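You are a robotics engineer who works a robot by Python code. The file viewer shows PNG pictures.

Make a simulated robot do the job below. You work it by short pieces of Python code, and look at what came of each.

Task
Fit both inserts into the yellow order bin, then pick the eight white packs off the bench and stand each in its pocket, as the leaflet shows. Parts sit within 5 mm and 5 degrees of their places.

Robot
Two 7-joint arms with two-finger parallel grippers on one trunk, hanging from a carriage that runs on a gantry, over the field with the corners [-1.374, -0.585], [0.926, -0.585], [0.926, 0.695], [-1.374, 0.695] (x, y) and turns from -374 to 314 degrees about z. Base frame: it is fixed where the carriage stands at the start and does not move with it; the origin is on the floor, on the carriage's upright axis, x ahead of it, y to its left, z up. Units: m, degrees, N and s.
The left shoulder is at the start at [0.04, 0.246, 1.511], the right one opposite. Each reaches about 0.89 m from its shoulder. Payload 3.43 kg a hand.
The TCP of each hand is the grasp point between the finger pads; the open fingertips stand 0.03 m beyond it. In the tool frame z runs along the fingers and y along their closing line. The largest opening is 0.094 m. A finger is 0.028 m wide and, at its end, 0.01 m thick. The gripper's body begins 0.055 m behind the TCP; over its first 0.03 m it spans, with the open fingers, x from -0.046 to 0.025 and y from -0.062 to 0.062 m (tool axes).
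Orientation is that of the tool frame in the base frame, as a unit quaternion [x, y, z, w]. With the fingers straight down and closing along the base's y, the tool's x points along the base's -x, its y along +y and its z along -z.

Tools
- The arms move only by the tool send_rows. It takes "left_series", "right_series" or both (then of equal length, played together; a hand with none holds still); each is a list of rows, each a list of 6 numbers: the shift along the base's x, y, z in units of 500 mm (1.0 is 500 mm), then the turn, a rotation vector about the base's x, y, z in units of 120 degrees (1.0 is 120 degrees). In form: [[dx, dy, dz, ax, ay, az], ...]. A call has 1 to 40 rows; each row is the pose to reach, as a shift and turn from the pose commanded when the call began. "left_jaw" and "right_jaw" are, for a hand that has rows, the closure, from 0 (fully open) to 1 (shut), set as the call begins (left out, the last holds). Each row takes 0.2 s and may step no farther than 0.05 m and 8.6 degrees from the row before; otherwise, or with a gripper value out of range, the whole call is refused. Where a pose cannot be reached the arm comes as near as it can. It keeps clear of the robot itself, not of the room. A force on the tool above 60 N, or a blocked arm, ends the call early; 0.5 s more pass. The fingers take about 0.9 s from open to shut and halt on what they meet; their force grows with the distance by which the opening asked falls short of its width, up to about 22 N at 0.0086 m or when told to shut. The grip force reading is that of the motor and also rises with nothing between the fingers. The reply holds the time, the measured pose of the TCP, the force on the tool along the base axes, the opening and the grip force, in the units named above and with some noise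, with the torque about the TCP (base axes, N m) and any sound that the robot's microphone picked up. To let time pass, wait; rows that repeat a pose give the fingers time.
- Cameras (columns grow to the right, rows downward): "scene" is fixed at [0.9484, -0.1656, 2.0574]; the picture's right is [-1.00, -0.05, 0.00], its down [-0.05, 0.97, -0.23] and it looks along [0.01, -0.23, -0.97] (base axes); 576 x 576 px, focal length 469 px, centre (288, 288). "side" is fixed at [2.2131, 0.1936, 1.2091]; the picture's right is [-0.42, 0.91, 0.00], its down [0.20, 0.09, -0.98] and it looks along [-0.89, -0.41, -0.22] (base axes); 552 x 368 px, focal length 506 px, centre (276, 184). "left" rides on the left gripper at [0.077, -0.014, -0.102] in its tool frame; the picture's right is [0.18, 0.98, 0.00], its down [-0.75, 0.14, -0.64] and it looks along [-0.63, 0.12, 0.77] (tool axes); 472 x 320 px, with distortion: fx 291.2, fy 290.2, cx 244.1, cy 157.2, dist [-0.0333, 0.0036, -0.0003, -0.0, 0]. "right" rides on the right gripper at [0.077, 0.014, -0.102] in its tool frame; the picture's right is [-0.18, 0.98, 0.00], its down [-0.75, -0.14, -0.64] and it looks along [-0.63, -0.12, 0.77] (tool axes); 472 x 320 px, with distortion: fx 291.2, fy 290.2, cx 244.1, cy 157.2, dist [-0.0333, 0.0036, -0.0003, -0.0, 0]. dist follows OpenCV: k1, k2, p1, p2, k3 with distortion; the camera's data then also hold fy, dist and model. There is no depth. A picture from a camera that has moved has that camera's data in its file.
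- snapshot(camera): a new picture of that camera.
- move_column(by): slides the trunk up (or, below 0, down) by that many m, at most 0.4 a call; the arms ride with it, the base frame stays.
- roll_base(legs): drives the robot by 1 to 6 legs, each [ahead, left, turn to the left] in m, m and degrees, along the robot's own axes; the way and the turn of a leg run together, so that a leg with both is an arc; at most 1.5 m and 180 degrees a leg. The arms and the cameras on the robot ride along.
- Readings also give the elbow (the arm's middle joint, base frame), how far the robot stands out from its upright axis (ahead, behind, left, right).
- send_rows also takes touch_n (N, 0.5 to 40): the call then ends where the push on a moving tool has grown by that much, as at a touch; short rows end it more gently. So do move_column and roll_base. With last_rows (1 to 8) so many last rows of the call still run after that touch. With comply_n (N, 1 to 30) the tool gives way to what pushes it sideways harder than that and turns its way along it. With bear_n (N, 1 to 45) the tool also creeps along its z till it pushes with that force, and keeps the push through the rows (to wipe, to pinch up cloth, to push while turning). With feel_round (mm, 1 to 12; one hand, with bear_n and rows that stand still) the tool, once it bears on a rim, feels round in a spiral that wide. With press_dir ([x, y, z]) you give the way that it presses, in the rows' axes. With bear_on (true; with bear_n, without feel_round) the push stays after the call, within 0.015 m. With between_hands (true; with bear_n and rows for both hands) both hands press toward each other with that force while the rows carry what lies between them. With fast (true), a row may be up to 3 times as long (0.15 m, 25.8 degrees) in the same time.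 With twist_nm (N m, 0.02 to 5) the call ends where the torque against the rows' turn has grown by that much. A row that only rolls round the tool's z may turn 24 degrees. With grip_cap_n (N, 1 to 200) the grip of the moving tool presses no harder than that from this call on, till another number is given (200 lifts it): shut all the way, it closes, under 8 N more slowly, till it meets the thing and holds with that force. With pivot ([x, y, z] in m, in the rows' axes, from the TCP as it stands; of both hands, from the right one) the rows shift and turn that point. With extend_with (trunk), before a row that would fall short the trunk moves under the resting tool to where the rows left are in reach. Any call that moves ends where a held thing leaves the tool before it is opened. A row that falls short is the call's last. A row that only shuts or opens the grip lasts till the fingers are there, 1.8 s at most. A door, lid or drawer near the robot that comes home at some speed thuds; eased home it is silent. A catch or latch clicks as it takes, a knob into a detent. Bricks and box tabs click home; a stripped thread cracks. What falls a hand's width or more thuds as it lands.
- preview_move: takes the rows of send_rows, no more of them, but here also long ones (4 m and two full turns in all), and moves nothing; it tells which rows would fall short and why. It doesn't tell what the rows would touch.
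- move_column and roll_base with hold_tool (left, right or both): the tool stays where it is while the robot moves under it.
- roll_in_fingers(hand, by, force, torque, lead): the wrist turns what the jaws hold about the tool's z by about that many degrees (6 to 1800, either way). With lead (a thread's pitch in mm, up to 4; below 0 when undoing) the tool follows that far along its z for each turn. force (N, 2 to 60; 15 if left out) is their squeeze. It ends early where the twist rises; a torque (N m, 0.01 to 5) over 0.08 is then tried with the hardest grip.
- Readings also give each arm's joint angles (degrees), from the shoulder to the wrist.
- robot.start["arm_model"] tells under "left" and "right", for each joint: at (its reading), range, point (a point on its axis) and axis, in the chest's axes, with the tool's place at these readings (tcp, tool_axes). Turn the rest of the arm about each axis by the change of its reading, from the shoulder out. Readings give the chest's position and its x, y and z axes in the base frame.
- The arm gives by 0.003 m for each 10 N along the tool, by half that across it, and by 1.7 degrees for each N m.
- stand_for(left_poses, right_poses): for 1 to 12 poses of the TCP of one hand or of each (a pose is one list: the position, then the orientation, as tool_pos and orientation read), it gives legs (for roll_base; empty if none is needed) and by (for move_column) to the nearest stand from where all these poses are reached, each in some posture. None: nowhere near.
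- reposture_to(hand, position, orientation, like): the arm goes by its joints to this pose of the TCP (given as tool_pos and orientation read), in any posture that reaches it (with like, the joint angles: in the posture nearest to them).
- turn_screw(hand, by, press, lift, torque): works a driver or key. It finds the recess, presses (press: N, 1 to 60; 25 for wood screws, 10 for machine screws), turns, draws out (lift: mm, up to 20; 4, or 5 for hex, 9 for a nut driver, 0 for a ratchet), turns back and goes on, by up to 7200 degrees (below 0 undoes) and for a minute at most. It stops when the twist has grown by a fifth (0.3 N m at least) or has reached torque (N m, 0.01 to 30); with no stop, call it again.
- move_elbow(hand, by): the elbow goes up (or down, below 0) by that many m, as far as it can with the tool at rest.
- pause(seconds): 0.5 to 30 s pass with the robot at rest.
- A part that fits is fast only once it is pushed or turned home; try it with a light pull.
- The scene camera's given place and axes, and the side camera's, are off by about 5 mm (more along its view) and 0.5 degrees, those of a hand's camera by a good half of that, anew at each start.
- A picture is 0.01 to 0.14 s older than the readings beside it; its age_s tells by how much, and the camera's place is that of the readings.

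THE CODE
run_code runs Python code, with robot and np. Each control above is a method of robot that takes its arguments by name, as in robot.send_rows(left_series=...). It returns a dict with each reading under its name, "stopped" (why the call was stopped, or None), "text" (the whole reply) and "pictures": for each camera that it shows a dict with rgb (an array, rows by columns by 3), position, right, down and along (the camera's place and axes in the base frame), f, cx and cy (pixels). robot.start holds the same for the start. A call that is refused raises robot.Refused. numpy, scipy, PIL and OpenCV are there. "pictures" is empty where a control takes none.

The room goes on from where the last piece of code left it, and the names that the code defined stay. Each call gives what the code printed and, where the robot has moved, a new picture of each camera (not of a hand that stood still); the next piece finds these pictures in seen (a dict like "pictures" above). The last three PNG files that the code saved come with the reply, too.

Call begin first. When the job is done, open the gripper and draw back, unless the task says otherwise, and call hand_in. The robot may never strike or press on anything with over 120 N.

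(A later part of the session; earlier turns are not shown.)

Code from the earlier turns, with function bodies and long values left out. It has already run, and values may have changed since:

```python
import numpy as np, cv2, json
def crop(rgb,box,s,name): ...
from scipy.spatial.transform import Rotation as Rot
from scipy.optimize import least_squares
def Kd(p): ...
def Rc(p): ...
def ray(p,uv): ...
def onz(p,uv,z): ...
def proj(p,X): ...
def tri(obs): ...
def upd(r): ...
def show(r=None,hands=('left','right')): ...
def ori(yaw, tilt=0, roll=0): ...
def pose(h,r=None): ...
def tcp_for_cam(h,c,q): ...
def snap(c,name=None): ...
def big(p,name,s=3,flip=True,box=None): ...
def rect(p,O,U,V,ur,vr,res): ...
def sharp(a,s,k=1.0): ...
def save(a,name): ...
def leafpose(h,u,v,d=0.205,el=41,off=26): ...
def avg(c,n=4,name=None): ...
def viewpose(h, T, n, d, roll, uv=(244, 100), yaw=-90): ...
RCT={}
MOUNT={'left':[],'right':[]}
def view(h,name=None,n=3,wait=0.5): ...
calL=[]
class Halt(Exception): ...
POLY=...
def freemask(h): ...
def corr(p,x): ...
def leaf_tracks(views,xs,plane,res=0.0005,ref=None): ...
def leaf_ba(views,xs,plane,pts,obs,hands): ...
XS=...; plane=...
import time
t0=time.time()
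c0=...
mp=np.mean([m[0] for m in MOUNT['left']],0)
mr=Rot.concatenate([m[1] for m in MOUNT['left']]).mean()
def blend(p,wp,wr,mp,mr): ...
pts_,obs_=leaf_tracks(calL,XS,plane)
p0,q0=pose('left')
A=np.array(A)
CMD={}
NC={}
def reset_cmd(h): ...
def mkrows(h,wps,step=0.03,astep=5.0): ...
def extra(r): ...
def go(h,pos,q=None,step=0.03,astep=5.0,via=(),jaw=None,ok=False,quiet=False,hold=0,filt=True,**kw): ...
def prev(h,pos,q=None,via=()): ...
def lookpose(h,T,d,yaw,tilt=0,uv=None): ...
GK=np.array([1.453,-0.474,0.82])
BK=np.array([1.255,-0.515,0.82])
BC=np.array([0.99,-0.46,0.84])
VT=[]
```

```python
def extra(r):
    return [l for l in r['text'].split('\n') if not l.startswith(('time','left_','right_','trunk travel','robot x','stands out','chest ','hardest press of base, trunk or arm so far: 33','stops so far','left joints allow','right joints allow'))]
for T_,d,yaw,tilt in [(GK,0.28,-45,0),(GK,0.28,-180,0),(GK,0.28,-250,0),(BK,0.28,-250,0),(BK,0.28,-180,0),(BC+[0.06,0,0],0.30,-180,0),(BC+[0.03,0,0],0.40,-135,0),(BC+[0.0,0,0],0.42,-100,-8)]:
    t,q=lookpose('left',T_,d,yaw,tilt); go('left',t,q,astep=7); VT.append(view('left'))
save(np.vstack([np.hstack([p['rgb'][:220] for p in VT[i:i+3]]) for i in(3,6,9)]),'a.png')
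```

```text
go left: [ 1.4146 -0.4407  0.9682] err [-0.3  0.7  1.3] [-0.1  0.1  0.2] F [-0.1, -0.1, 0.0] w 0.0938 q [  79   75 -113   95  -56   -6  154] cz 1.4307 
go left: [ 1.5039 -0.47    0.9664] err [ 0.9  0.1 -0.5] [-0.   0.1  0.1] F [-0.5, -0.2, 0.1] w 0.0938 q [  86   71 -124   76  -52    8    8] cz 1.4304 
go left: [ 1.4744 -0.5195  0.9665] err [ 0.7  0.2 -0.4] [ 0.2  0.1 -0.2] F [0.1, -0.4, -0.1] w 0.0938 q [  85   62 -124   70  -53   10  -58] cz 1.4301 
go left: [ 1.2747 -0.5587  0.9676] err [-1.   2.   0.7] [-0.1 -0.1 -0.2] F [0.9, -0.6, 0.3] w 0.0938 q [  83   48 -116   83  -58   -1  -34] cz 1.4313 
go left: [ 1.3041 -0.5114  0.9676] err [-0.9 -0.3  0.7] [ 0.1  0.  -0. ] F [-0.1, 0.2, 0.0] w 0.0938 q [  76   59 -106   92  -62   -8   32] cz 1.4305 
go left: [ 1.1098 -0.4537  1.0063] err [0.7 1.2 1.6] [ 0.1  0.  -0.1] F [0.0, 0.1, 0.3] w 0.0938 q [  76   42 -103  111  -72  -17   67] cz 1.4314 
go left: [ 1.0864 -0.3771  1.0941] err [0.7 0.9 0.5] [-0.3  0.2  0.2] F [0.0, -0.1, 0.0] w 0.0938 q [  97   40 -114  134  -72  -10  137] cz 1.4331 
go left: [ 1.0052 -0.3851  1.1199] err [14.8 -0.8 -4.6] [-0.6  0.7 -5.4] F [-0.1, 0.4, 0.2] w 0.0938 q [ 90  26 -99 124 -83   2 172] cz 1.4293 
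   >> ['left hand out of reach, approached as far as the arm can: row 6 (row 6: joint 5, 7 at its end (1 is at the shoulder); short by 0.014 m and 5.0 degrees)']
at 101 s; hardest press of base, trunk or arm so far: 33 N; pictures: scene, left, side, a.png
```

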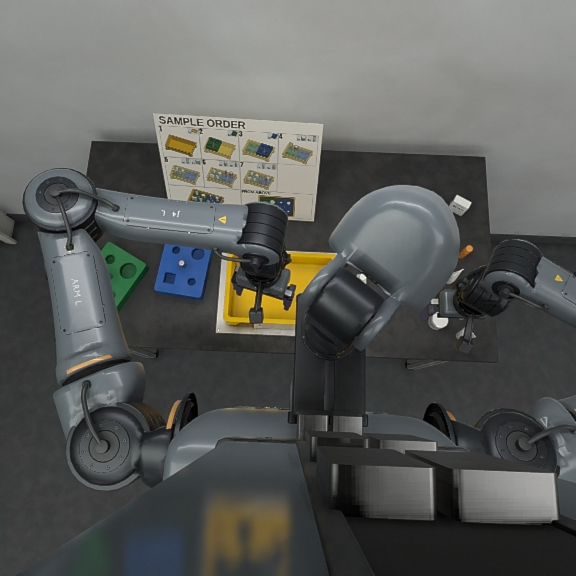

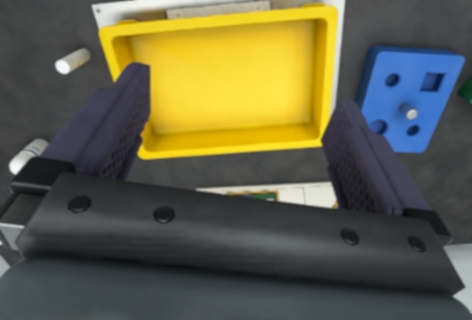

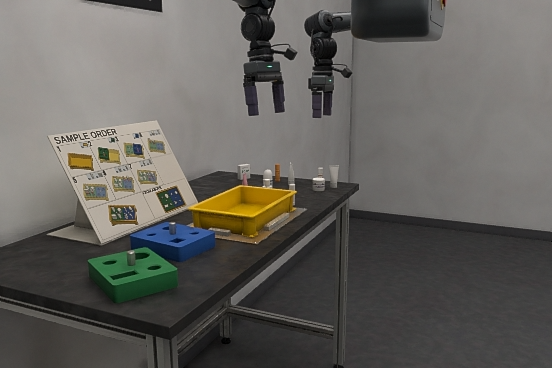

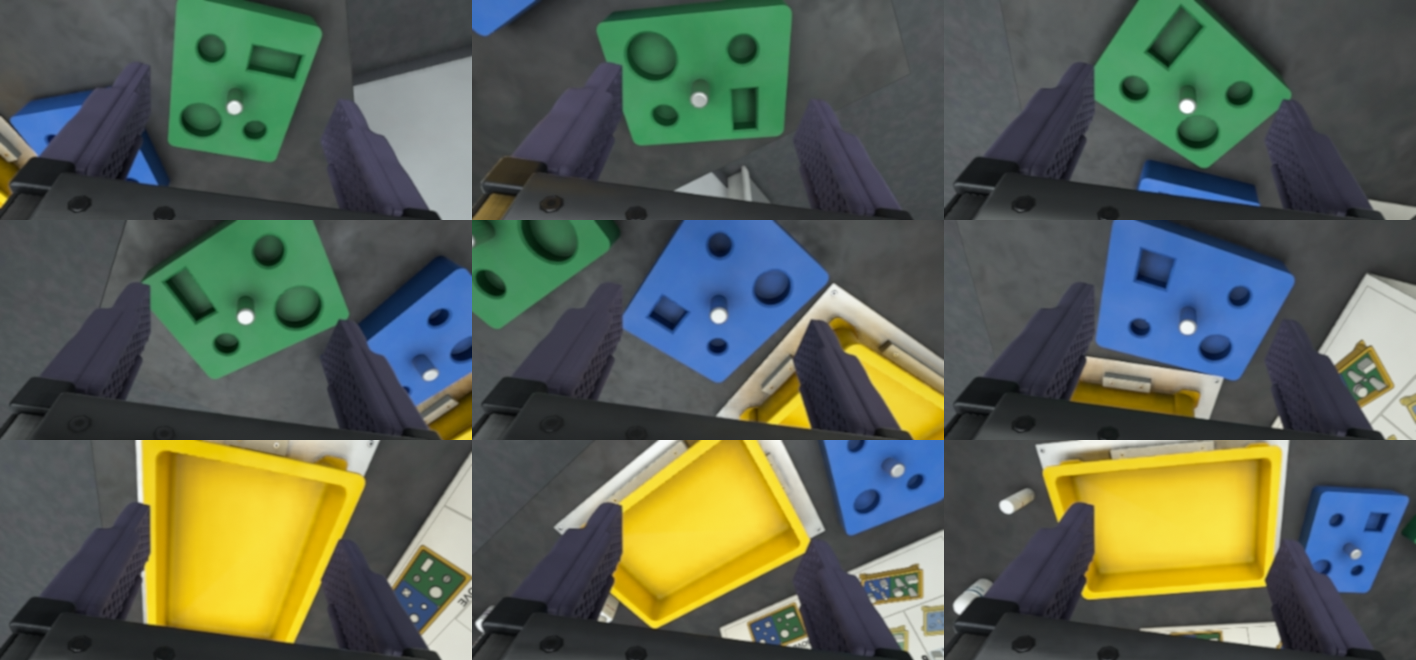

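```python
from scipy.ndimage import map_coordinates, gaussian_filter1d
MP={};MR={}
def upd_mount(h):
    MP[h]=np.mean([m[0] for m in MOUNT[h]],0); MR[h]=Rot.concatenate([m[1] for m in MOUNT[h]]).mean()
upd_mount('left'); print(MP)
def nomview(p): return blend(p,0.5,0.3,MP[p['cam']],MR[p['cam']]) if 'tp' in p else p
def cal(p): return corr(nomview(p),XS[p.get('cam','left')])
def circ(c,r,z,n=24):
    a=np.arange(n)*2*np.pi/n; N=np.c_[np.cos(a),np.sin(a),0*a]; return np.r_[c,z]+r*N,N
def rrect(c,w,l,z,n=8,m=0.8):
    t=np.linspace(-m,m,n)/2; X=[];N=[]
    for s in(-1,1):
        X+=[np.c_[0*t+s*w/2,t*l,0*t],np.c_[t*w,0*t+s*l/2,0*t]]; N+=[np.tile([s,0,0.],(n,1)),np.tile([0,s,0.],(n,1))]
    return np.vstack(X)+np.r_[c,z],np.vstack(N)
def place(XN,x,y,yaw):
    R=Rot.from_euler('z',yaw,degrees=True).as_matrix(); return XN[0]@R.T+[x,y,0],XN[1]@R.T
def find_edges(p,X,N,pol,srch=4,ch=None,mask=None,ming=2.0,img=None):
    # pol +1: brighter along +N
    uv=proj(p,X); T=np.cross([0,0,1.],N) if not isinstance(N,tuple) else N[1]; N=N[0] if isinstance(N,tuple) else N
    t=proj(p,X+1e-4*T)-uv; t/=np.linalg.norm(t,axis=1)[:,None]; n=np.c_[-t[:,1],t[:,0]]
    sg=np.sign(np.sum(n*(proj(p,X+1e-4*N)-uv),1)); n*=sg[:,None]
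    g=img if img is not None else (np.asarray(p['rgb'],float).mean(2) if ch is None else np.asarray(p['rgb'],float)@np.array(ch,float))
    s=np.arange(-srch-1,srch+1.01,0.25); pr=0
    for dt in(-1,0,1):
        Q=uv[:,None,:]+s[None,:,None]*n[:,None,:]+dt*t[:,None,:]
        pr=pr+map_coordinates(g,[Q[...,1],Q[...,0]],order=1,mode='nearest')/3
    d=gaussian_filter1d(pr,2.5,axis=1,order=1,mode='nearest')*4*(np.array(pol)*np.ones(len(X)))[:,None]
    if np.all(np.array(pol)==0): d=np.abs(gaussian_filter1d(pr,2.5,axis=1,order=1,mode='nearest')*4)
    k=d[:,4:-4].argmax(1)+4; i=np.arange(len(X)); a,b,c=d[i,k-1],d[i,k],d[i,k+1]
    off=s[k]+0.25*0.5*(a-c)/np.minimum(a-2*b+c,-1e-9); m=uv+off[:,None]*n
    mask=mask if mask is not None else (freemask(p['cam']) if p.get('cam') in POLY else np.full(g.shape,255,np.uint8))
    ok=(b>ming)&(k>4)&(k<len(s)-5)&(((X-p['position'])@p['along'])>0.02)
    for e in(-2,2):
        Q=m+e*n; ok&=map_coordinates(mask,[Q[:,1],Q[:,0]],order=0,mode='constant',cval=0)>0
    return m,n,ok
def overlay(p,Xs,s=3,box=None,meas=None):
    a=cv2.resize(np.clip(p['rgb'],0,255).astype(np.uint8),None,fx=s,fy=s,interpolation=cv2.INTER_CUBIC)
    for X in Xs:
        X=np.array(X).reshape(-1,3); X=X[((X-p['position'])@p['along'])>0.02]
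        if len(X)==0: continue
        for u,v in proj(p,X):
            if abs(u)<2000 and abs(v)<2000: cv2.circle(a,(int(round((u+.5)*s-.5)),int(round((v+.5)*s-.5))),1,(255,0,0),-1)
    if box: a=a[box[1]*s:box[3]*s,box[0]*s:box[2]*s]
    return a
def ortho(p,z,c,half,res=0.0004):
    # picture right = -x, down = +y
    return rect(p,np.array([c[0],c[1],z]),np.array([-1.,0,0]),np.array([0,1.,0]),(-half[0],half[0]),(-half[1],half[1]),res)
XS['left']=np.r_[np.array([-0.5,1.5,-1.5])/1000,np.radians([-0.5,0.3,-0.3])]
kn={}
for nm,idx,K0 in(('G',[2,3,4,5,6,7],GK),('B',[0,1,8,9],BK)):
    ob=[]
    for i in idx:
        p=cal(VT[i]); u0=proj(p,K0+[0,0,0.027]); g=np.asarray(p['rgb']).min(2); x0,y0=int(u0[0])-18,int(u0[1])-18
        w=g[y0:y0+37,x0:x0+37]; w=np.maximum(w-0.7*w.max(),0); yy,xx=np.mgrid[:37,:37]; ob.append((p,(x0+(w*xx).sum()/w.sum(),y0+(w*yy).sum()/w.sum())))
    kn[nm],e=tri(ob); print(nm,kn[nm],e)
save(np.hstack([ortho(cal(VT[2]),0.82,kn['G'],(0.12,0.12)),ortho(cal(VT[1]),0.82,kn['B'],(0.12,0.12))]),'a.png')
save(np.hstack([ortho(cal(VT[5]),0.82,kn['G'],(0.12,0.12)),ortho(cal(VT[7]),0.82,kn['B'],(0.12,0.12))]),'b.png')
save(np.vstack([ortho(cal(VT[i]),0.85,BC,(0.18,0.125),0.0005) for i in(10,11)]),'c.png')
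```

```text
{'left': array([ 0.0777, -0.0145, -0.1014])}
Traceback (most recent call last):
  File "code18", line 55, in <module>
    w=g[y0:y0+37,x0:x0+37]; w=np.maximum(w-0.7*w.max(),0); yy,xx=np.mgrid[:37,:37]; ob.append((p,(x0+(w*xx).sum()/w.sum(),y0+(w*yy).sum()/w.sum())))
                                               ~~~~~^^
ValueError: zero-size array to reduction operation maximum which has no identity
at 101 s; hardest press of base, trunk or arm so far: 33 N; pictures: none, as the robot has not moved
```

```python
for nm,idx,K0 in(('G',[2,3,4,5,6],GK),('B',[0,1,7,8],BK)):
    ob=[]
    for i in idx:
        p=cal(VT[i]); u0=proj(p,K0+[0,0,0.027]); g=np.asarray(p['rgb']).min(2); x0,y0=int(u0[0])-18,int(u0[1])-18
        w=g[y0:y0+37,x0:x0+37]; w=np.maximum(w-0.7*w.max(),0); yy,xx=np.mgrid[:37,:37]; ob.append((p,(x0+(w*xx).sum()/w.sum(),y0+(w*yy).sum()/w.sum())))
    kn[nm],e=tri(ob); print(nm,kn[nm],e)
save(np.hstack([ortho(cal(VT[2]),0.82,kn['G'],(0.12,0.12)),ortho(cal(VT[1]),0.82,kn['B'],(0.12,0.12))]),'a.png')
save(np.hstack([ortho(cal(VT[5]),0.82,kn['G'],(0.12,0.12)),ortho(cal(VT[7]),0.82,kn['B'],(0.12,0.12))]),'b.png')
save(np.vstack([ortho(cal(VT[i]),0.85,BC,(0.18,0.125),0.0005) for i in(10,11)]),'c.png')
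```

```text
G [ 1.4484 -0.4796  0.8399] [array([-0.6,  0.7]), array([ 0.5, -0.2]), array([ 0.9, -0.1]), array([ 0.3, -0.2]), array([0.4, 0.2])]
B [ 1.2489 -0.5204  0.8426] [array([ 0.5, -0.6]), array([0.4, 0.9]), array([1.1, 0.8]), array([-0.3, -0.5])]
at 101 s; hardest press of base, trunk or arm so far: 33 N; pictures: a.png, b.png, c.png
```

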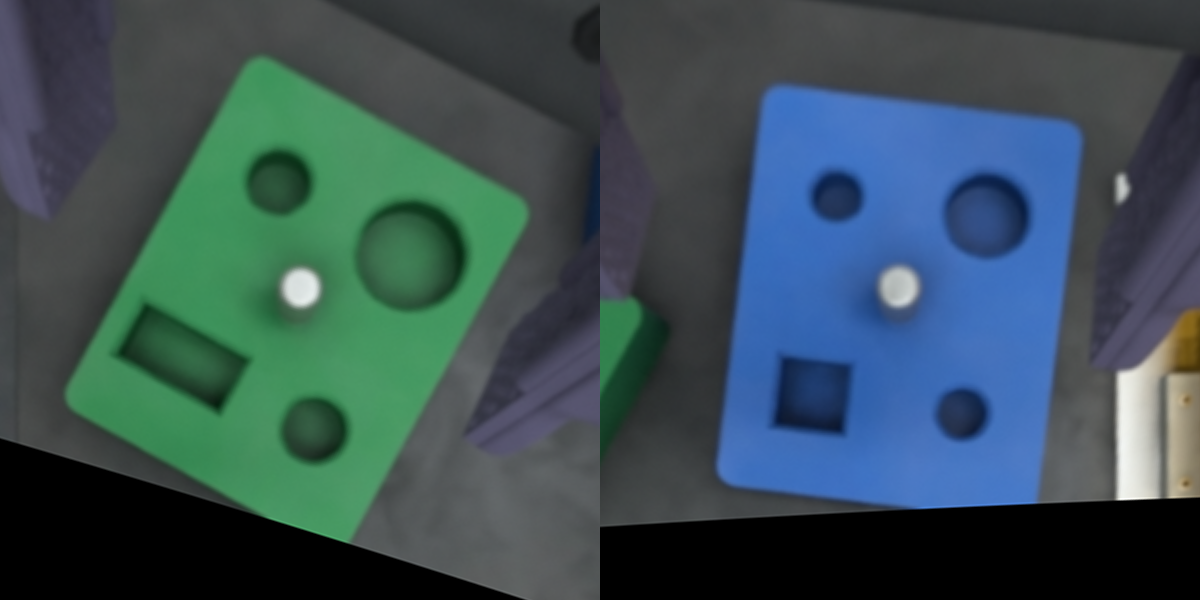

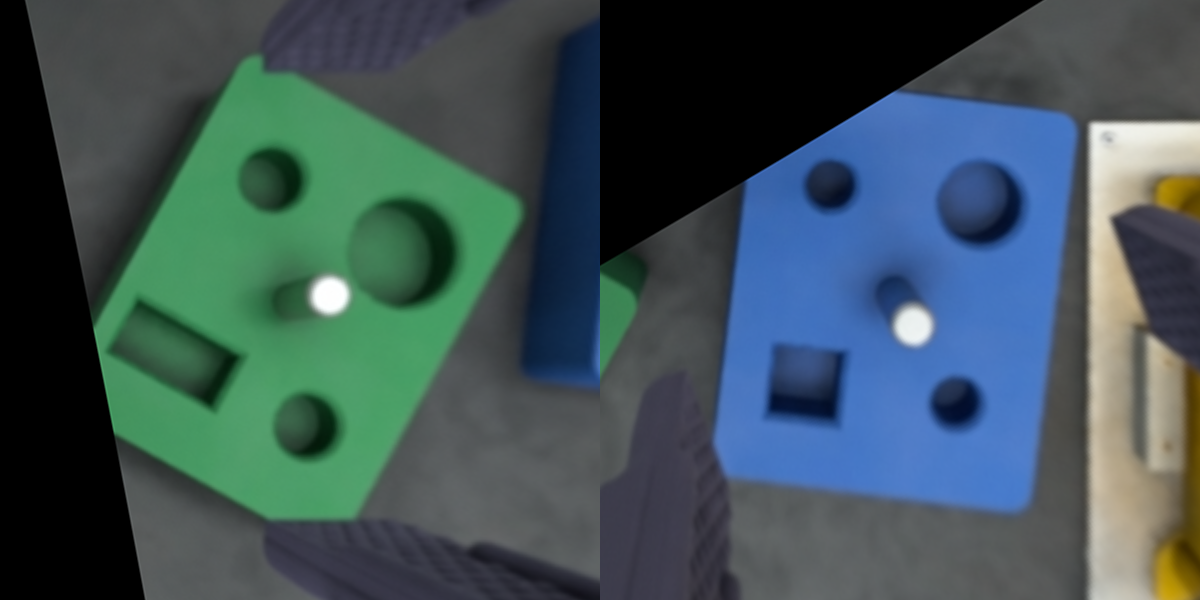

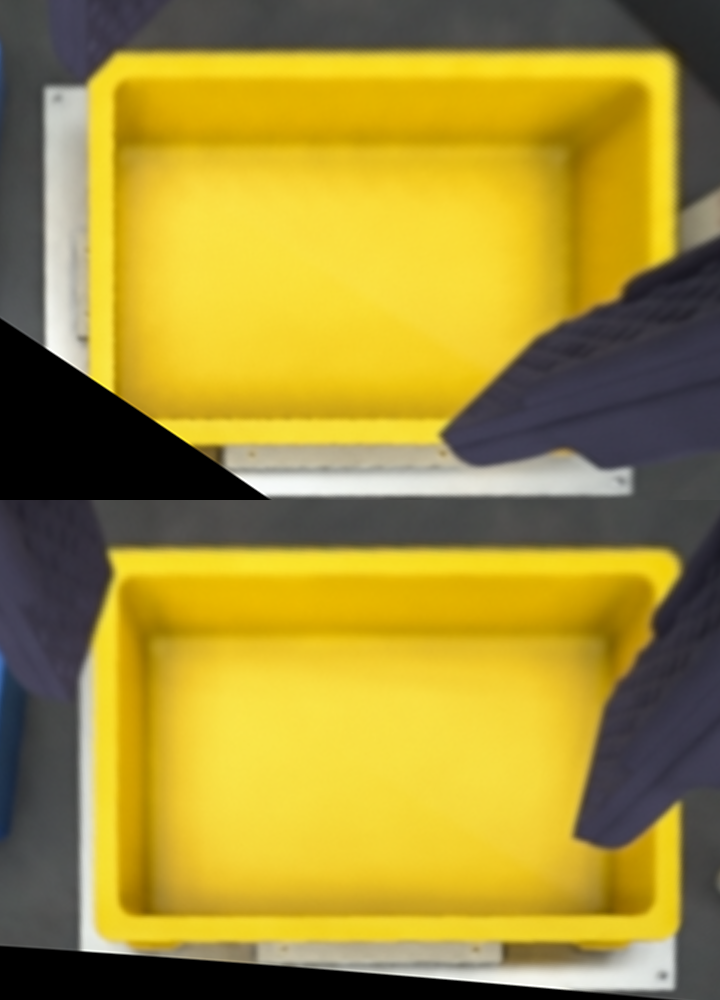

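```python
M=dict(gx=1.4484,gy=-0.4796,gyaw=-28.4,bx=1.2489,by=-0.5204,byaw=-7.0,zt=0.815,zk=0.841,rk=0.0075,W=0.13,L=0.164,a=0.0305,b=0.041,
       rt=0.0132,rj=0.0222,sw=0.0485,sl=0.025,rs=0.0105,rr=0.0172,qw=0.029,
       cx=0.9775,cy=-0.4615,cyaw=0.,cz=0.846,cW=0.296,cL=0.198,ciW=0.27,ciL=0.172)
def insert_curves(M,k,x,y,yaw,zt):
    a,b=M['a'],M['b']; zk=zt+M['zk']-M['zt']
    C=[(rrect((0,0),M['W'],M['L'],zt,10),-1,'max'),(circ((0,0),M['rk'],zk,12),-1,'min')]
    if k=='g': C+=[(circ((a,-b),M['rt'],zt,16),1,'max'),(circ((-a,-b),M['rj'],zt,20),1,'max'),(rrect((a,b),M['sw'],M['sl'],zt,5,0.7),1,'max'),(circ((-a,b),M['rt'],zt,16),1,'max')]
    else: C+=[(circ((a,-b),M['rs'],zt,16),1,'max'),(circ((-a,-b),M['rr'],zt,20),1,'max'),(rrect((a,b),M['qw'],M['qw'],zt,4,0.7),1,'max'),(circ((-a,b),M['rs'],zt,16),1,'max')]
    return [(place(c,x,y,yaw),pol,ch) for c,pol,ch in C]
def bin_curves(M):
    return [(place(rrect((0,0),M['cW'],M['cL'],M['cz'],14,0.85),M['cx'],M['cy'],M['cyaw']),-1,'yel'),(place(rrect((0,0),M['ciW'],M['ciL'],M['cz'],14,0.85),M['cx'],M['cy'],M['cyaw']),1,'g')]
def all_curves(M): return insert_curves(M,'g',M['gx'],M['gy'],M['gyaw'],M['zt'])+insert_curves(M,'b',M['bx'],M['by'],M['byaw'],M['zt'])+bin_curves(M)
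def chan(p,ch):
    a=np.asarray(p['rgb'],float)
    return {'max':lambda:a.max(2),'min':lambda:a.min(2),'yel':lambda:a[...,0]-a[...,2],'g':lambda:a[...,1],'mean':lambda:a.mean(2)}[ch]()
def fit(views,M,free,curves,srch=(6,3,2),mount=(),sig=(0.00045,np.radians(0.08)),prior=None,verbose=True,extra_res=None,ming=2.0,keep=None):
    M=dict(M); nv=len(views); D=np.zeros((nv,6)); xs={h:XS[h].copy() for h in XS}; base=[nomview(p) for p in views]
    sc=np.array([1.0 if 'yaw' in k or k.startswith('t_') else 0.001 for k in free]); SG=np.r_[[sig[0]]*3,[sig[1]]*3]; SM=np.r_[[0.0025]*3,[np.radians(0.3)]*3]
    for sr in srch:
        C=curves(M); obs=[]
        for j,p in enumerate(base):
            pc=corr(p,xs[p['cam']]+D[j]); ims={}; I=[];mm=[];nn=[];o=0
            for ci,((X,N),pol,ch) in enumerate(C):
                if ch not in ims: ims[ch]=chan(p,ch)
                m,n,ok=find_edges(pc,X,N,pol,sr,img=ims[ch],mask=p.get('mask'),ming=ming)
                if keep is not None: ok&=keep(j,ci,pc,X,N)
                I+=list(o+np.where(ok)[0]);mm+=list(m[ok]);nn+=list(n[ok]);o+=len(X)
            obs.append((np.array(I,int),np.array(mm).reshape(-1,2),np.array(nn).reshape(-1,2)))
        def unpack(z):
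            M2=dict(M); M2.update(zip(free,z[:len(free)]*sc)); k=len(free); x2=dict(xs)
            for h in mount: x2[h]=z[k:k+6]*SM; k+=6
            return M2,x2,z[k:].reshape(nv,6)*SG
        def f(z,det=False):
            M2,x2,D2=unpack(z); X=np.vstack([c[0][0] for c in curves(M2)]); R=[]
            for j,(I,m,n) in enumerate(obs):
                e=np.sum((proj(corr(base[j],x2[base[j]['cam']]+D2[j]),X[I])-m)*n,1) if len(I) else np.zeros(0)
                R.append(e)
            if det: return R
            e=np.concatenate(R)/0.6; e=np.sign(e)*np.sqrt(np.log1p(e*e))
            pr=[(M2[k]-v)/s for k,(v,s) in (prior or {}).items()]
            return np.r_[e,z[len(free):],pr,extra_res(x2) if extra_res else []]
        z0=np.r_[np.array([M[k] for k in free])/sc,np.concatenate([xs[h]/SM for h in mount]+[np.zeros(0)]),(D/SG).ravel()]
        s=least_squares(f,z0,max_nfev=25); M,xs,D=unpack(s.x)
    R=f(s.x,True); cov=np.linalg.pinv(s.jac.T@s.jac); sd=np.sqrt(np.diag(cov))
    if verbose:
        print('n',[len(r) for r in R],'med px',np.round([np.median(np.abs(r)) if len(r) else 0 for r in R],2))
        print({k:f"{M[k]/s_:.2f}±{e:.2f}" for k,s_,e in zip(free,sc,sd)})
        for i,h in enumerate(mount): print(h,xs[h][:3]*1000,np.degrees(xs[h][3:]),'±',(sd[len(free)+6*i:][:6]*SM*np.r_[[1000]*3,[57.3]*3]).round(2))
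        print('view noise rms',np.sqrt(((D/SG)**2).mean()).round(2))
    return M,xs,[corr(base[j],xs[base[j]['cam']]+D[j]) for j in range(nv)]
t0=time.time()
M,xs,vc=fit(VT,M,list(M),all_curves,mount=('left',)); print(time.time()-t0)
save(np.vstack([np.hstack([overlay(vc[i],[c[0][0] for c in all_curves(M)],2,(60,0,420,210)) for i in r]) for r in((0,5),(9,11))]),'a.png')
```

```text
n [200, 204, 130, 132, 120, 112, 163, 164, 113, 48, 145, 166] med px [0.26 0.26 0.26 0.28 0.25 0.36 0.3  0.29 0.26 0.2  0.12 0.23]
{'gx': '1448.82±0.25', 'gy': '-479.66±0.26', 'gyaw': '-29.20±0.08', 'bx': '1248.99±0.23', 'by': '-520.56±0.25', 'byaw': '-7.25±0.09', 'zt': '811.96±1.55', 'zk': '841.41±1.54', 'rk': '7.14±0.06', 'W': '132.44±0.20', 'L': '165.70±0.27', 'a': '30.98±0.05', 'b': '41.01±0.06', 'rt': '13.14±0.05', 'rj': '22.57±0.07', 'sw': '48.78±0.21', 'sl': '25.27±0.19', 'rs': '10.04±0.05', 'rr': '17.17±0.08', 'qw': '28.85±0.16', 'cx': '975.42±0.43', 'cy': '-464.72±0.44', 'cyaw': '-0.12±0.10', 'cz': '840.67±1.56', 'cW': '300.57±0.52', 'cL': '200.00±0.35', 'ciW': '275.03±0.49', 'ciL': '174.90±0.33'}
left [ 0.8898  3.9412 -0.4976] [ 0.0081  0.0571 -0.2646] ± [0.31 0.99 1.22 0.07 0.06 0.06]
view noise rms 0.67
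19.897109508514404
at 101 s; hardest press of base, trunk or arm so far: 33 N; pictures: a.png
```

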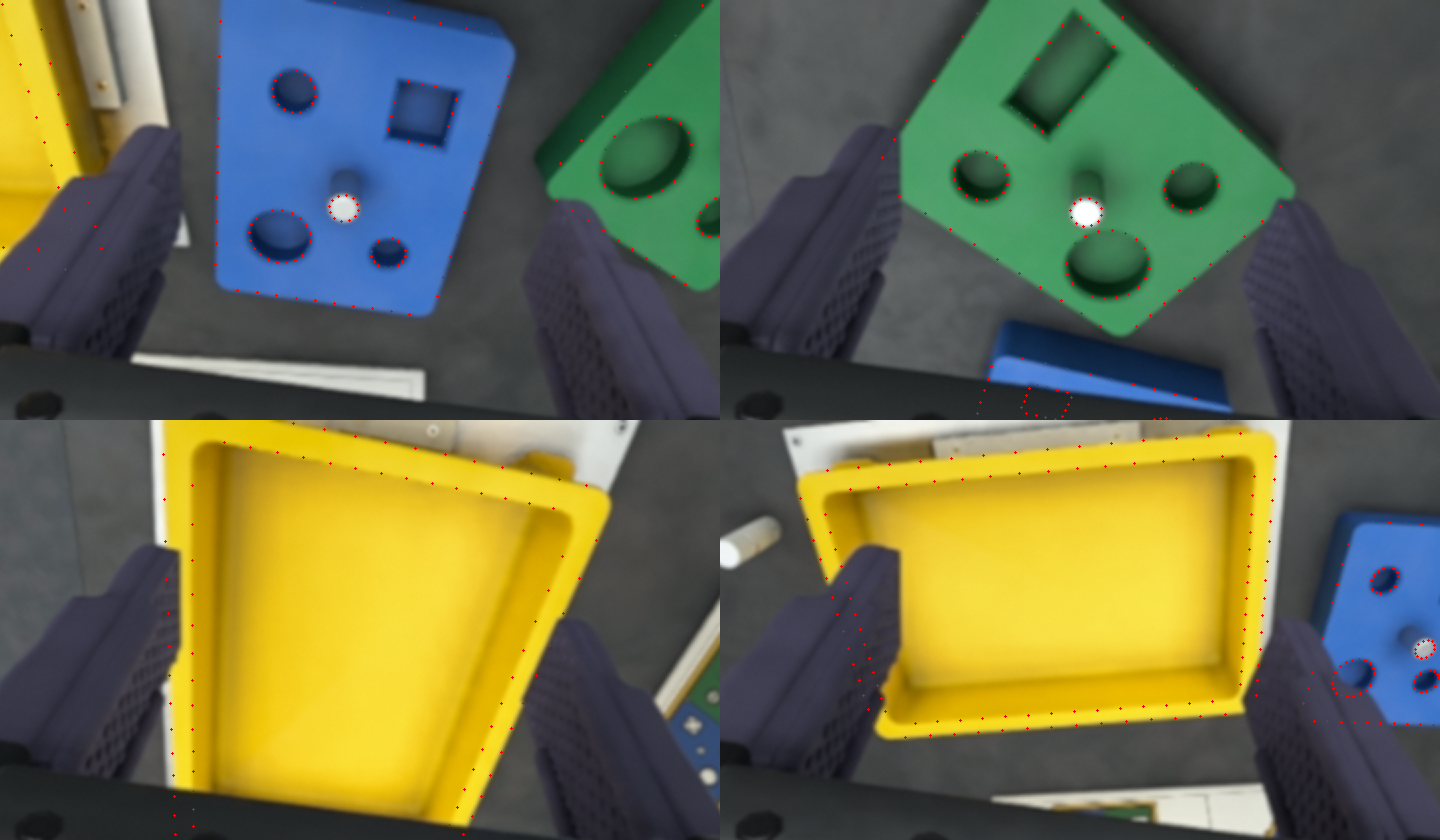

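```python
PK={'t1':('g',1,-1),'jar':('g',-1,-1),'soap':('g',1,1),'t2':('g',-1,1),'s1':('b',1,-1),'roll':('b',-1,-1),'sq':('b',1,1),'s2':('b',-1,1)}
for k,(i,sx,sy) in PK.items(): M[k+'_x']=sx*M['a']; M[k+'_y']=sy*M['b']
def insert_curves(M,k,x,y,yaw,zt):
    zk=zt+M['zk']-M['zt']; c=lambda n:(M[n+'_x'],M[n+'_y'])
    C=[(rrect((0,0),M['W'],M['L'],zt,10),-1,'max'),(circ((0,0),M['rk'],zk,12),-1,'min')]
    if k=='g': C+=[(circ(c('t1'),M['rt'],zt,16),1,'max'),(circ(c('jar'),M['rj'],zt,20),1,'max'),(rrect(c('soap'),M['sw'],M['sl'],zt,5,0.7),1,'max'),(circ(c('t2'),M['rt'],zt,16),1,'max')]
    else: C+=[(circ(c('s1'),M['rs'],zt,16),1,'max'),(circ(c('roll'),M['rr'],zt,20),1,'max'),(rrect(c('sq'),M['qw'],M['qw'],zt,4,0.7),1,'max'),(circ(c('s2'),M['rs'],zt,16),1,'max')]
    return [(place(c,x,y,yaw),pol,ch) for c,pol,ch in C]
XS=xs
FREE=[k for k in M if k not in('a','b')]
M,xs,vc=fit(VT,M,FREE,all_curves,srch=(3,2),mount=('left',)); XS=xs
# find out where the commanded pose stands after the short row
r=upd(robot.send_rows(left_series=[[0.06,0,0,0,0,-0.06],[0.12,0,0,0,0,-0.12],[0.18,0,-0.04,0,0,-0.18]])); print(pose('left')[0],CMD['left'][0],VT[-1]['tp'],extra(r))
```

```text
n [201, 204, 130, 132, 120, 112, 163, 165, 111, 48, 145, 166] med px [0.24 0.22 0.17 0.26 0.26 0.31 0.39 0.32 0.21 0.2  0.11 0.22]
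{'gx': '1448.78±0.26', 'gy': '-480.10±0.27', 'gyaw': '-29.20±0.11', 'bx': '1248.84±0.24', 'by': '-520.93±0.26', 'byaw': '-7.36±0.12', 'zt': '812.18±1.54', 'zk': '841.13±1.54', 'rk': '7.26±0.06', 'W': '132.46±0.20', 'L': '165.65±0.26', 'rt': '13.15±0.05', 'rj': '22.56±0.07', 'sw': '48.84±0.20', 'sl': '25.41±0.19', 'rs': '10.04±0.05', 'rr': '17.16±0.08', 'qw': '28.86±0.16', 'cx': '975.50±0.43', 'cy': '-464.70±0.44', 'cyaw': '-0.12±0.10', 'cz': '840.88±1.55', 'cW': '300.49±0.52', 'cL': '199.95±0.35', 'ciW': '274.95±0.49', 'ciL': '174.86±0.33', 't1_x': '30.73±0.14', 't1_y': '-40.50±0.14', 'jar_x': '-31.25±0.14', 'jar_y': '-40.55±0.13', 'soap_x': '30.71±0.14', 'soap_y': '41.55±0.14', 't2_x': '-31.19±0.14', 't2_y': '41.49±0.14', 's1_x': '31.28±0.15', 's1_y': '-40.43±0.14', 'roll_x': '-30.61±0.15', 'roll_y': '-40.45±0.16', 'sq_x': '31.03±0.16', 'sq_y': '41.60±0.15', 's2_x': '-30.92±0.15', 's2_y': '41.42±0.16'}
left [ 0.9534  3.9183 -0.5982] [-0.0104  0.0452 -0.2665] ± [0.32 0.99 1.21 0.07 0.06 0.06]
view noise rms 0.69
[ 1.0938 -0.3822  1.1014] [ 0.9904 -0.3843  1.1245] [ 1.0052 -0.3854  1.1201] []
at 102 s; hardest press of base, trunk or arm so far: 33 N; pictures: scene, left, side
```

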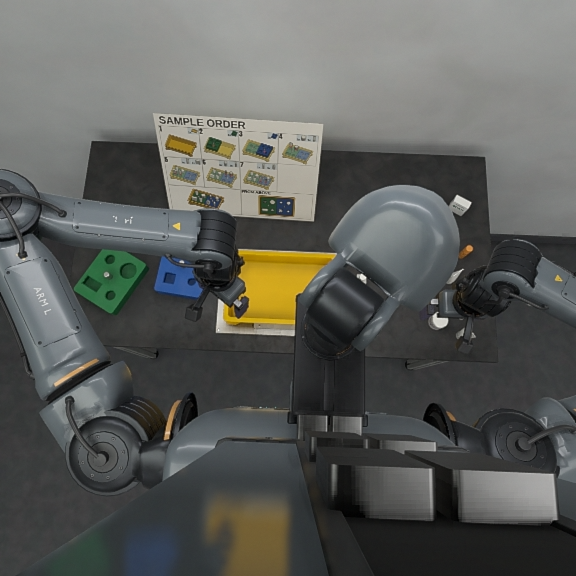

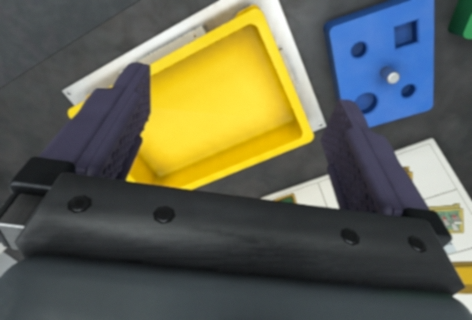

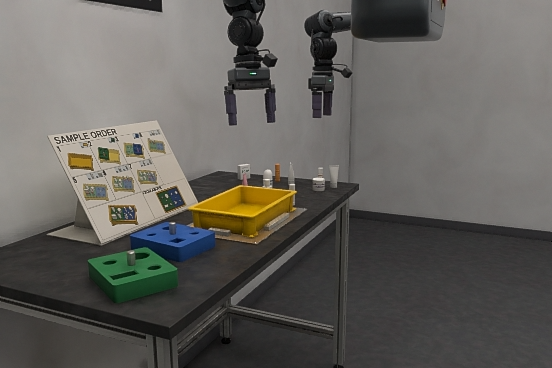

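```python
for k,(i,sx,sy) in PK.items(): M[k+'_x']=sx*0.031; M[k+'_y']=sy*0.041
M['gy']=-0.4798; M['by']=-0.5206
reset_cmd('left')
_go=go
def go(h,*a,**k):
    r=_go(h,*a,**k)
    if any('out of reach' in l for l in extra(r)):
        reset_cmd(h)
        if not k.get('ok'): raise Halt('reach')
    return r
qg=ori(-180+M['gyaw'])
go('left',[1.30,-0.46,1.0],ori(-180),astep=7,jaw=1.0)
go('left',[M['gx'],M['gy'],0.93],qg)
for z in(0.91,0.90,0.89,0.882): go('left',[M['gx'],M['gy'],z],qg)
pclosed=view('left'); save(overlay(cal(pclosed),[c[0][0] for c in all_curves(M)]+[[pclosed['tp']+pclosed['tq'].apply([0,0,0.03])]],3),'a.png')
```

```text
go left: [ 1.2993 -0.4613  0.9984] err [-0.7 -1.3 -1.6] [-0.1 -0.1  0.2] F [-0.1, 1.0, -0.1] w 0.0 q [  95   64 -127  108  -58   -7   41] cz 1.4198 
go left: [ 1.4516 -0.4829  0.9282] err [ 2.8 -3.1 -1.8] [-0.1 -0.1  0. ] F [0.7, 0.7, -0.6] w 0.0 q [  81   66 -123   79  -49    3  -14] cz 1.4196 
go left: [ 1.4508 -0.4804  0.91  ] err [ 2.  -0.6  0. ] [-0.1 -0.1  0. ] F [1.2, -0.1, 0.2] w 0.0 q [  78   64 -123   77  -47    4  -14] cz 1.4197 
go left: [ 1.4498 -0.4818  0.9005] err [ 1.  -2.   0.5] [-0.1 -0.1  0. ] F [0.1, -0.5, -0.2] w 0.0 q [  77   64 -122   76  -45    4  -14] cz 1.4196 
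go left: [ 1.4495 -0.4799  0.8899] err [ 0.7 -0.1 -0.1] [-0.1 -0.1  0. ] F [-0.4, 0.5, 0.8] w 0.0 q [  75   63 -122   74  -44    4  -14] cz 1.4196 
go left: [ 1.4493 -0.4802  0.8813] err [ 0.5 -0.4 -0.7] [-0.1 -0.1  0. ] F [0.2, 0.9, 0.0] w 0.0 q [  74   62 -122   73  -43    5  -14] cz 1.4196
at 109 s; hardest press of base, trunk or arm so far: 33 N; pictures: scene, left, side, a.png
```

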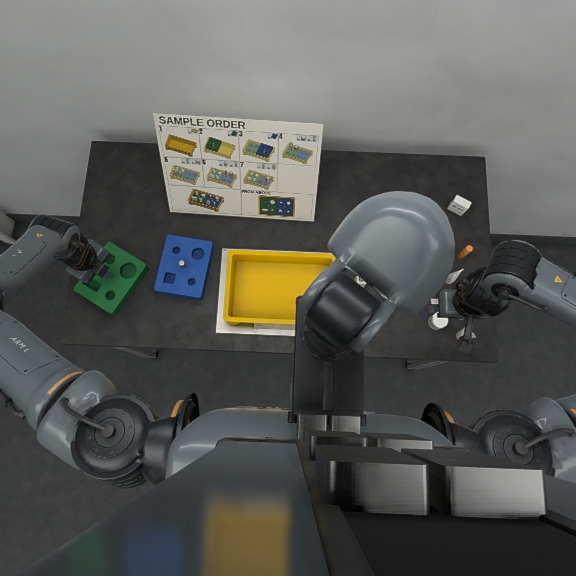

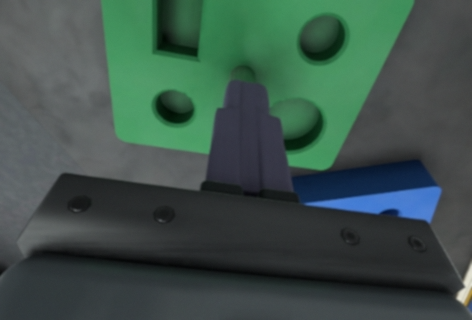

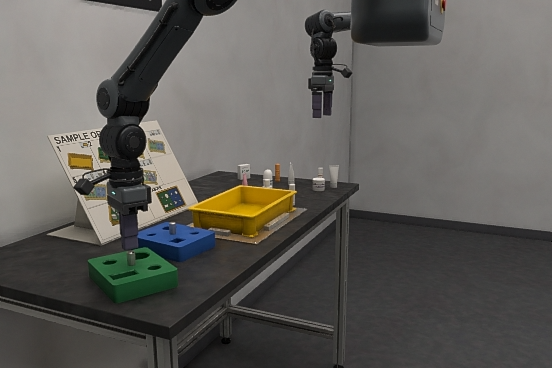

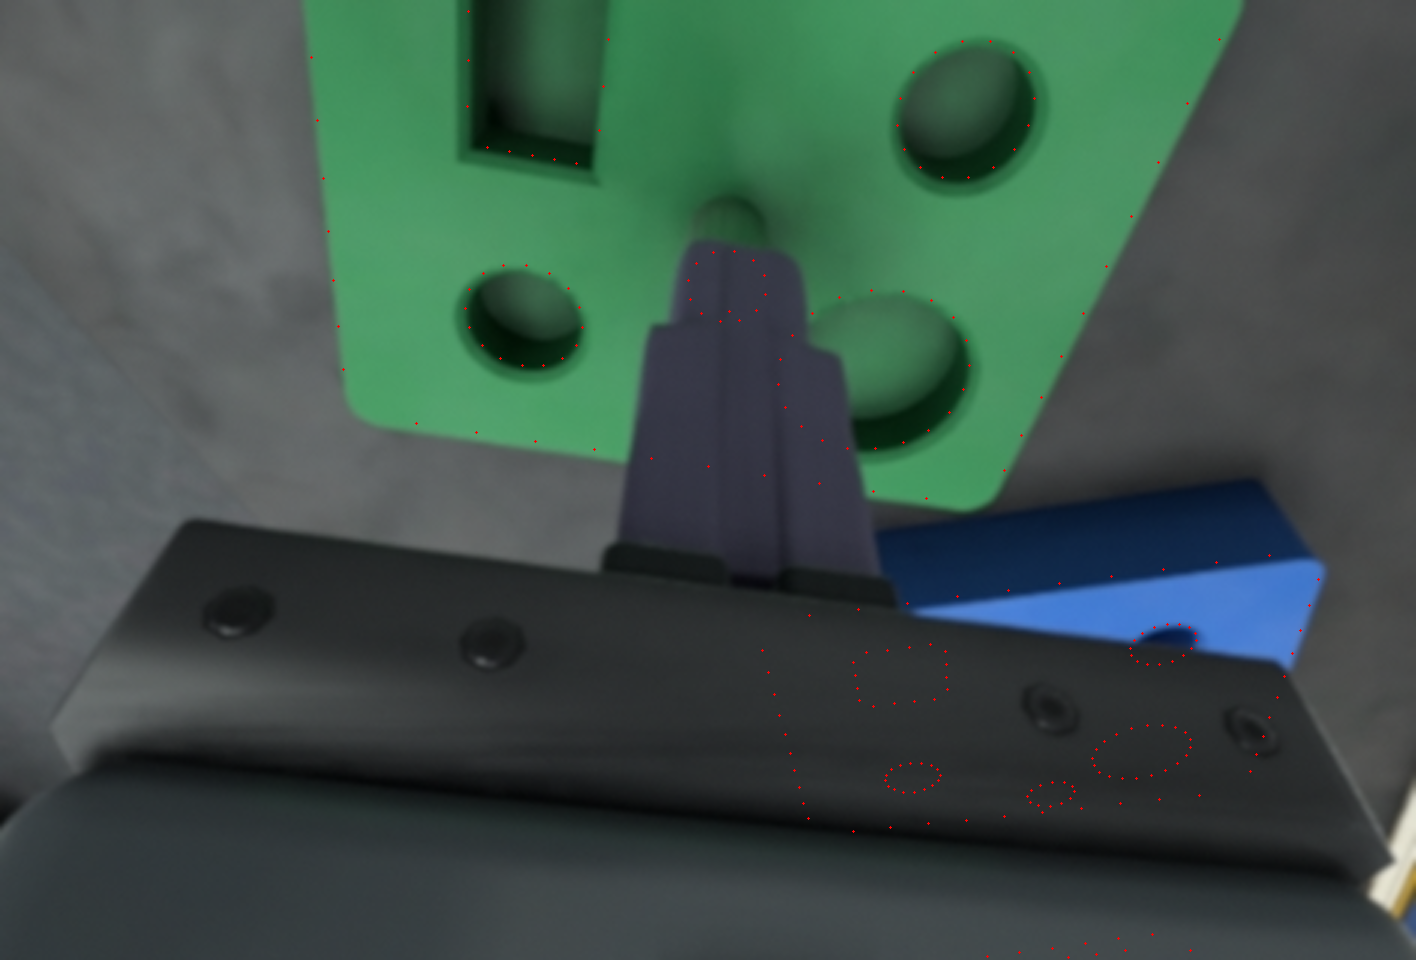

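```python
zs=[]
for i in range(2):
    r=go('left',[M['gx'],M['gy'],0.864],qg,step=0.001,touch_n=2.0,ok=True)
    r=upd(robot.pause(seconds=0.6)); pc=snap('left'); print(r['left_tool_pos'],r['left_mean force'],pc['position'][2]+MP['left'][2])
    go('left',[M['gx'],M['gy'],0.878],qg)
```

```text
go left: [ 1.4478 -0.4798  0.8732] err [-1.   0.   9.2] [-0.1 -0.1  0. ] F [0.4, -0.7, 0.5] w 0.0 q [  73   61 -122   72  -42    5  -13] cz 1.4196 stopped in row 10 (left hand): the force on the tool changed by as much as was asked; the commanded pose now lies on the row's line, as far along as the tool got
   >> ["stopped in row 10 (left hand): the force on the tool changed by as much as was asked; the commanded pose now lies on the row's line, as far along as the tool got"]
[1.4479, -0.4799, 0.8732] [-0.26, 0.1, 0.46] 0.8744880958748251
go left: [ 1.4477 -0.4802  0.8795] err [-1.1 -0.4  1.5] [-0.1 -0.1  0. ] F [-0.5, 0.1, -0.1] w 0.0 q [  73   62 -122   73  -43    5  -14] cz 1.4196 
go left: [ 1.4513 -0.4805  0.8741] err [ 2.5 -0.7 10.1] [ 0.3 -0.2 -0.1] F [0.9, -0.2, 0.7] w 0.0 q [  73   60 -122   71  -43    6  -14] cz 1.4196 stopped in row 8 (left hand): the force on the tool changed by as much as was asked; the commanded pose now lies on the row's line, as far along as the tool got
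   >> ["stopped in row 8 (left hand): the force on the tool changed by as much as was asked; the commanded pose now lies on the row's line, as far along as the tool got"]
[1.4512, -0.4808, 0.8741] [-0.31, -0.02, 0.13] 0.8745880958748251
go left: [ 1.4477 -0.48    0.8771] err [-1.1 -0.2 -0.9] [-0.3  0.3  0. ] F [0.0, 0.1, -0.5] w 0.0 q [  73   61 -122   72  -42    5  -14] cz 1.4196
at 116 s; hardest press of base, trunk or arm so far: 33 N; pictures: scene, left, side
```

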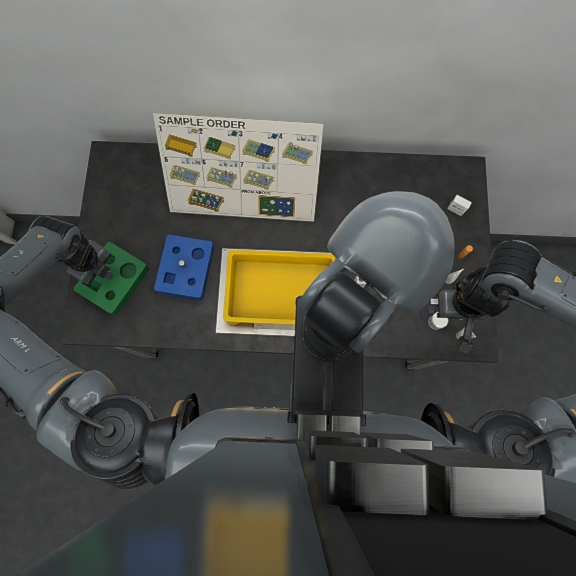

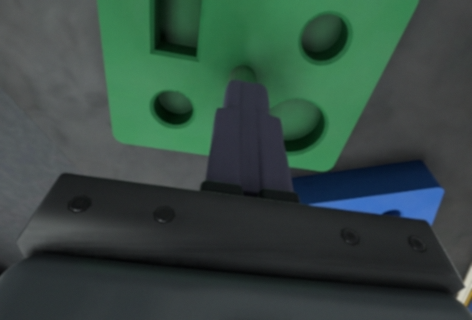

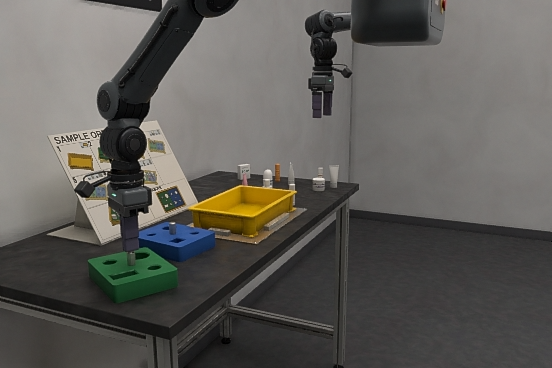

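```python
def go(h,pos,q=None,step=0.03,astep=5.0,via=(),jaw=None,ok=False,quiet=False,hold=0,filt=True,**kw):
    rows,end=mkrows(h,list(via)+[(pos,q)],step,astep); rows+= [rows[-1]]*hold
    assert len(rows)<=40,len(rows)
    a={h+'_series':rows}; start=CMD[h]
    if jaw is not None: a[h+'_jaw']=jaw
    r=upd(robot.send_rows(**a,**kw))
    p,qq=pose(h); e=np.degrees((qq*end[1].inv()).as_rotvec()); ex=[l for l in extra(r) if l!=r['stopped']]
    F=r.get(h+'_mean force',r[h+'_wrist_force'])
    if not quiet or r['stopped']: print(f"go {h}: {p} err {np.round(1000*(p-end[0]),1)} {np.round(e,1)} F {F} w {r[h+'_grip_width']} q {np.round(r[h+'_joint angles']).astype(int)} cz {r['chest position'][2]} {(r['stopped'] or '')[:75]}")
    if ex: print('   >>',ex)
    short=any('out of reach' in l for l in ex)
    if r['stopped'] or short:
        if r['stopped'] and "on the row's line" in r['stopped'] and not via and np.linalg.norm(end[0]-start[0])>1e-5:
            d=end[0]-start[0]; t=((p-start[0])@d)/(d@d); CMD[h]=(start[0]+t*d,Rot.from_rotvec((end[1]*start[1].inv()).as_rotvec()*t)*start[1]); NC[h]=min(NC[h],4)
        else: reset_cmd(h)
        if not ok: raise Halt(r['stopped'] or 'reach')
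    else:
        if filt and np.linalg.norm(p-end[0])<0.005 and np.linalg.norm(F[:2])<2.5:
            NC[h]=min(NC[h]+1,8); g=1/NC[h]
            CMD[h]=(end[0]+g*(p-end[0]),Rot.from_rotvec(g*np.radians(e))*end[1])
        else: CMD[h]=end
    return r
near=[]
for z in(0.88,0.879,0.878,0.877):
    go('left',[M['gx'],M['gy'],z],qg,quiet=True); near.append(view('left'))
for z in(0.875,0.8745,0.874,0.8735,0.873,0.8725,0.872):
    r=go('left',[M['gx'],M['gy'],z],qg,hold=5,filt=False)
    if r['left_mean force'][2]>4: break
go('left',[M['gx'],M['gy'],0.885],qg)
```

```text
go left: [ 1.4473 -0.479   0.8744] err [-1.5  0.8 -0.6] [ 0.2 -0.1  0.1] F [-0.09, 0.2, 0.28] w 0.0 q [  73   61 -122   72  -43    5  -14] cz 1.4196 
go left: [ 1.4473 -0.479   0.8744] err [-1.5  0.8 -0.1] [ 0.2 -0.1  0.1] F [0.0, -0.06, 0.1] w 0.0 q [  73   61 -122   72  -43    5  -14] cz 1.4196 
go left: [ 1.4484 -0.4801  0.8745] err [-0.4 -0.3  0.5] [ 0.2 -0.1  0.1] F [-0.32, 0.05, -0.01] w 0.0 q [  72   61 -122   71  -43    5  -14] cz 1.4196 
go left: [ 1.4484 -0.4801  0.8745] err [-0.4 -0.3  1. ] [ 0.2 -0.1  0.1] F [0.01, 0.02, 0.04] w 0.0 q [  72   61 -122   71  -43    5  -14] cz 1.4196 
go left: [ 1.4484 -0.4801  0.8745] err [-0.4 -0.3  1.5] [0.4 0.  0.1] F [-0.46, 0.93, 3.09] w 0.0 q [  72   61 -122   71  -43    5  -14] cz 1.4196 
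go left: [ 1.4484 -0.4801  0.8745] err [-0.4 -0.3  2. ] [0.4 0.  0.1] F [-0.6, 1.22, 3.02] w 0.0 q [  72   61 -122   71  -43    5  -14] cz 1.4196 
go left: [ 1.4484 -0.4801  0.8745] err [-0.4 -0.3  2.5] [0.4 0.  0.1] F [-0.92, 1.47, 6.1] w 0.0 q [  72   60 -122   71  -43    5  -14] cz 1.4196 
go left: [ 1.4478 -0.4806  0.883 ] err [-1.  -0.8 -2. ] [ 0.2 -0.1  0.1] F [-0.1, 0.3, 0.1] w 0.0 q [  74   62 -122   73  -44    5  -14] cz 1.4196
at 130 s; hardest press of base, trunk or arm so far: 33 N; pictures: scene, left, side
```

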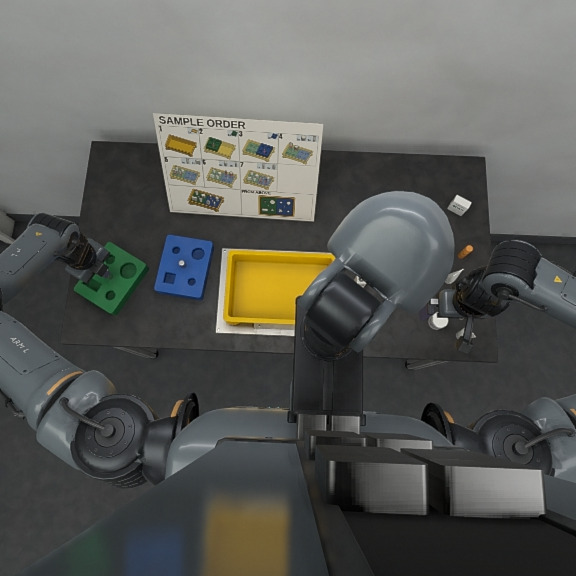

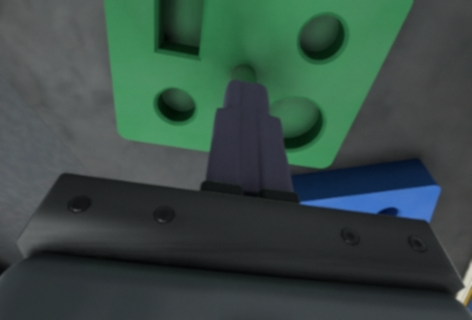

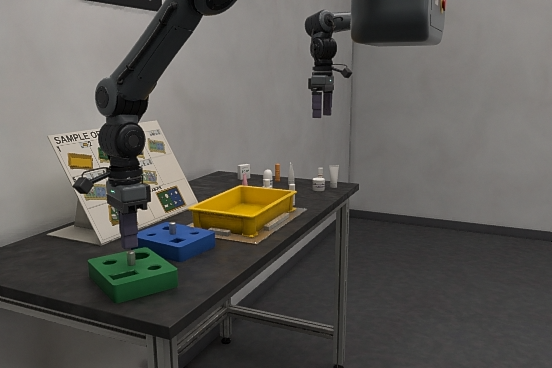

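```python
mc=np.full((320,472),255,np.uint8); cv2.fillPoly(mc,[np.array([(0,230),(58,168),(198,178),(212,103),(224,72),(270,76),(285,112),(302,192),(435,215),(472,280),(472,320),(0,320)],np.int32)],0); mc[:2]=0
for p in near+[pclosed]: p['mask']=mc
upd_mount('left'); print(MP)
FREE=[k for k in M if k not in('a','b') and not k.endswith(('_x','_y'))]
M2,xs,vc=fit(VT+near+[pclosed],M,FREE,all_curves,srch=(4,2),mount=('left',),prior={'zk':(0.8438,0.0005)},sig=(0.00055,np.radians(0.08)))
save(overlay(vc[-2],[c[0][0] for c in all_curves(M2)],4,(80,0,450,200)),'a.png')
```

```text
{'left': array([ 0.0777, -0.0144, -0.1013])}
n [199, 203, 130, 125, 120, 112, 163, 164, 113, 48, 145, 166, 83, 83, 83, 82, 82] med px [0.24 0.26 0.23 0.27 0.27 0.31 0.29 0.26 0.26 0.19 0.12 0.22 0.18 0.17 0.17 0.2  0.17]
{'gx': '1448.71±0.21', 'gy': '-479.69±0.24', 'gyaw': '-29.14±0.08', 'bx': '1248.65±0.22', 'by': '-520.48±0.24', 'byaw': '-7.29±0.09', 'zt': '814.16±0.50', 'zk': '843.59±0.48', 'rk': '7.14±0.06', 'W': '132.50±0.14', 'L': '166.43±0.12', 'rt': '13.06±0.03', 'rj': '22.48±0.05', 'sw': '48.87±0.14', 'sl': '24.66±0.11', 'rs': '10.04±0.05', 'rr': '17.19±0.08', 'qw': '28.87±0.16', 'cx': '975.15±0.36', 'cy': '-464.65±0.47', 'cyaw': '-0.10±0.10', 'cz': '843.11±0.58', 'cW': '300.61±0.49', 'cL': '199.95±0.32', 'ciW': '275.05±0.47', 'ciL': '174.85±0.30'}
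left [ 0.9597  4.9707 -2.3629] [-0.0089  0.0117 -0.3132] ± [0.29 0.41 0.44 0.05 0.06 0.06]
view noise rms 0.71
at 130 s; hardest press of base, trunk or arm so far: 33 N; pictures: a.png
```

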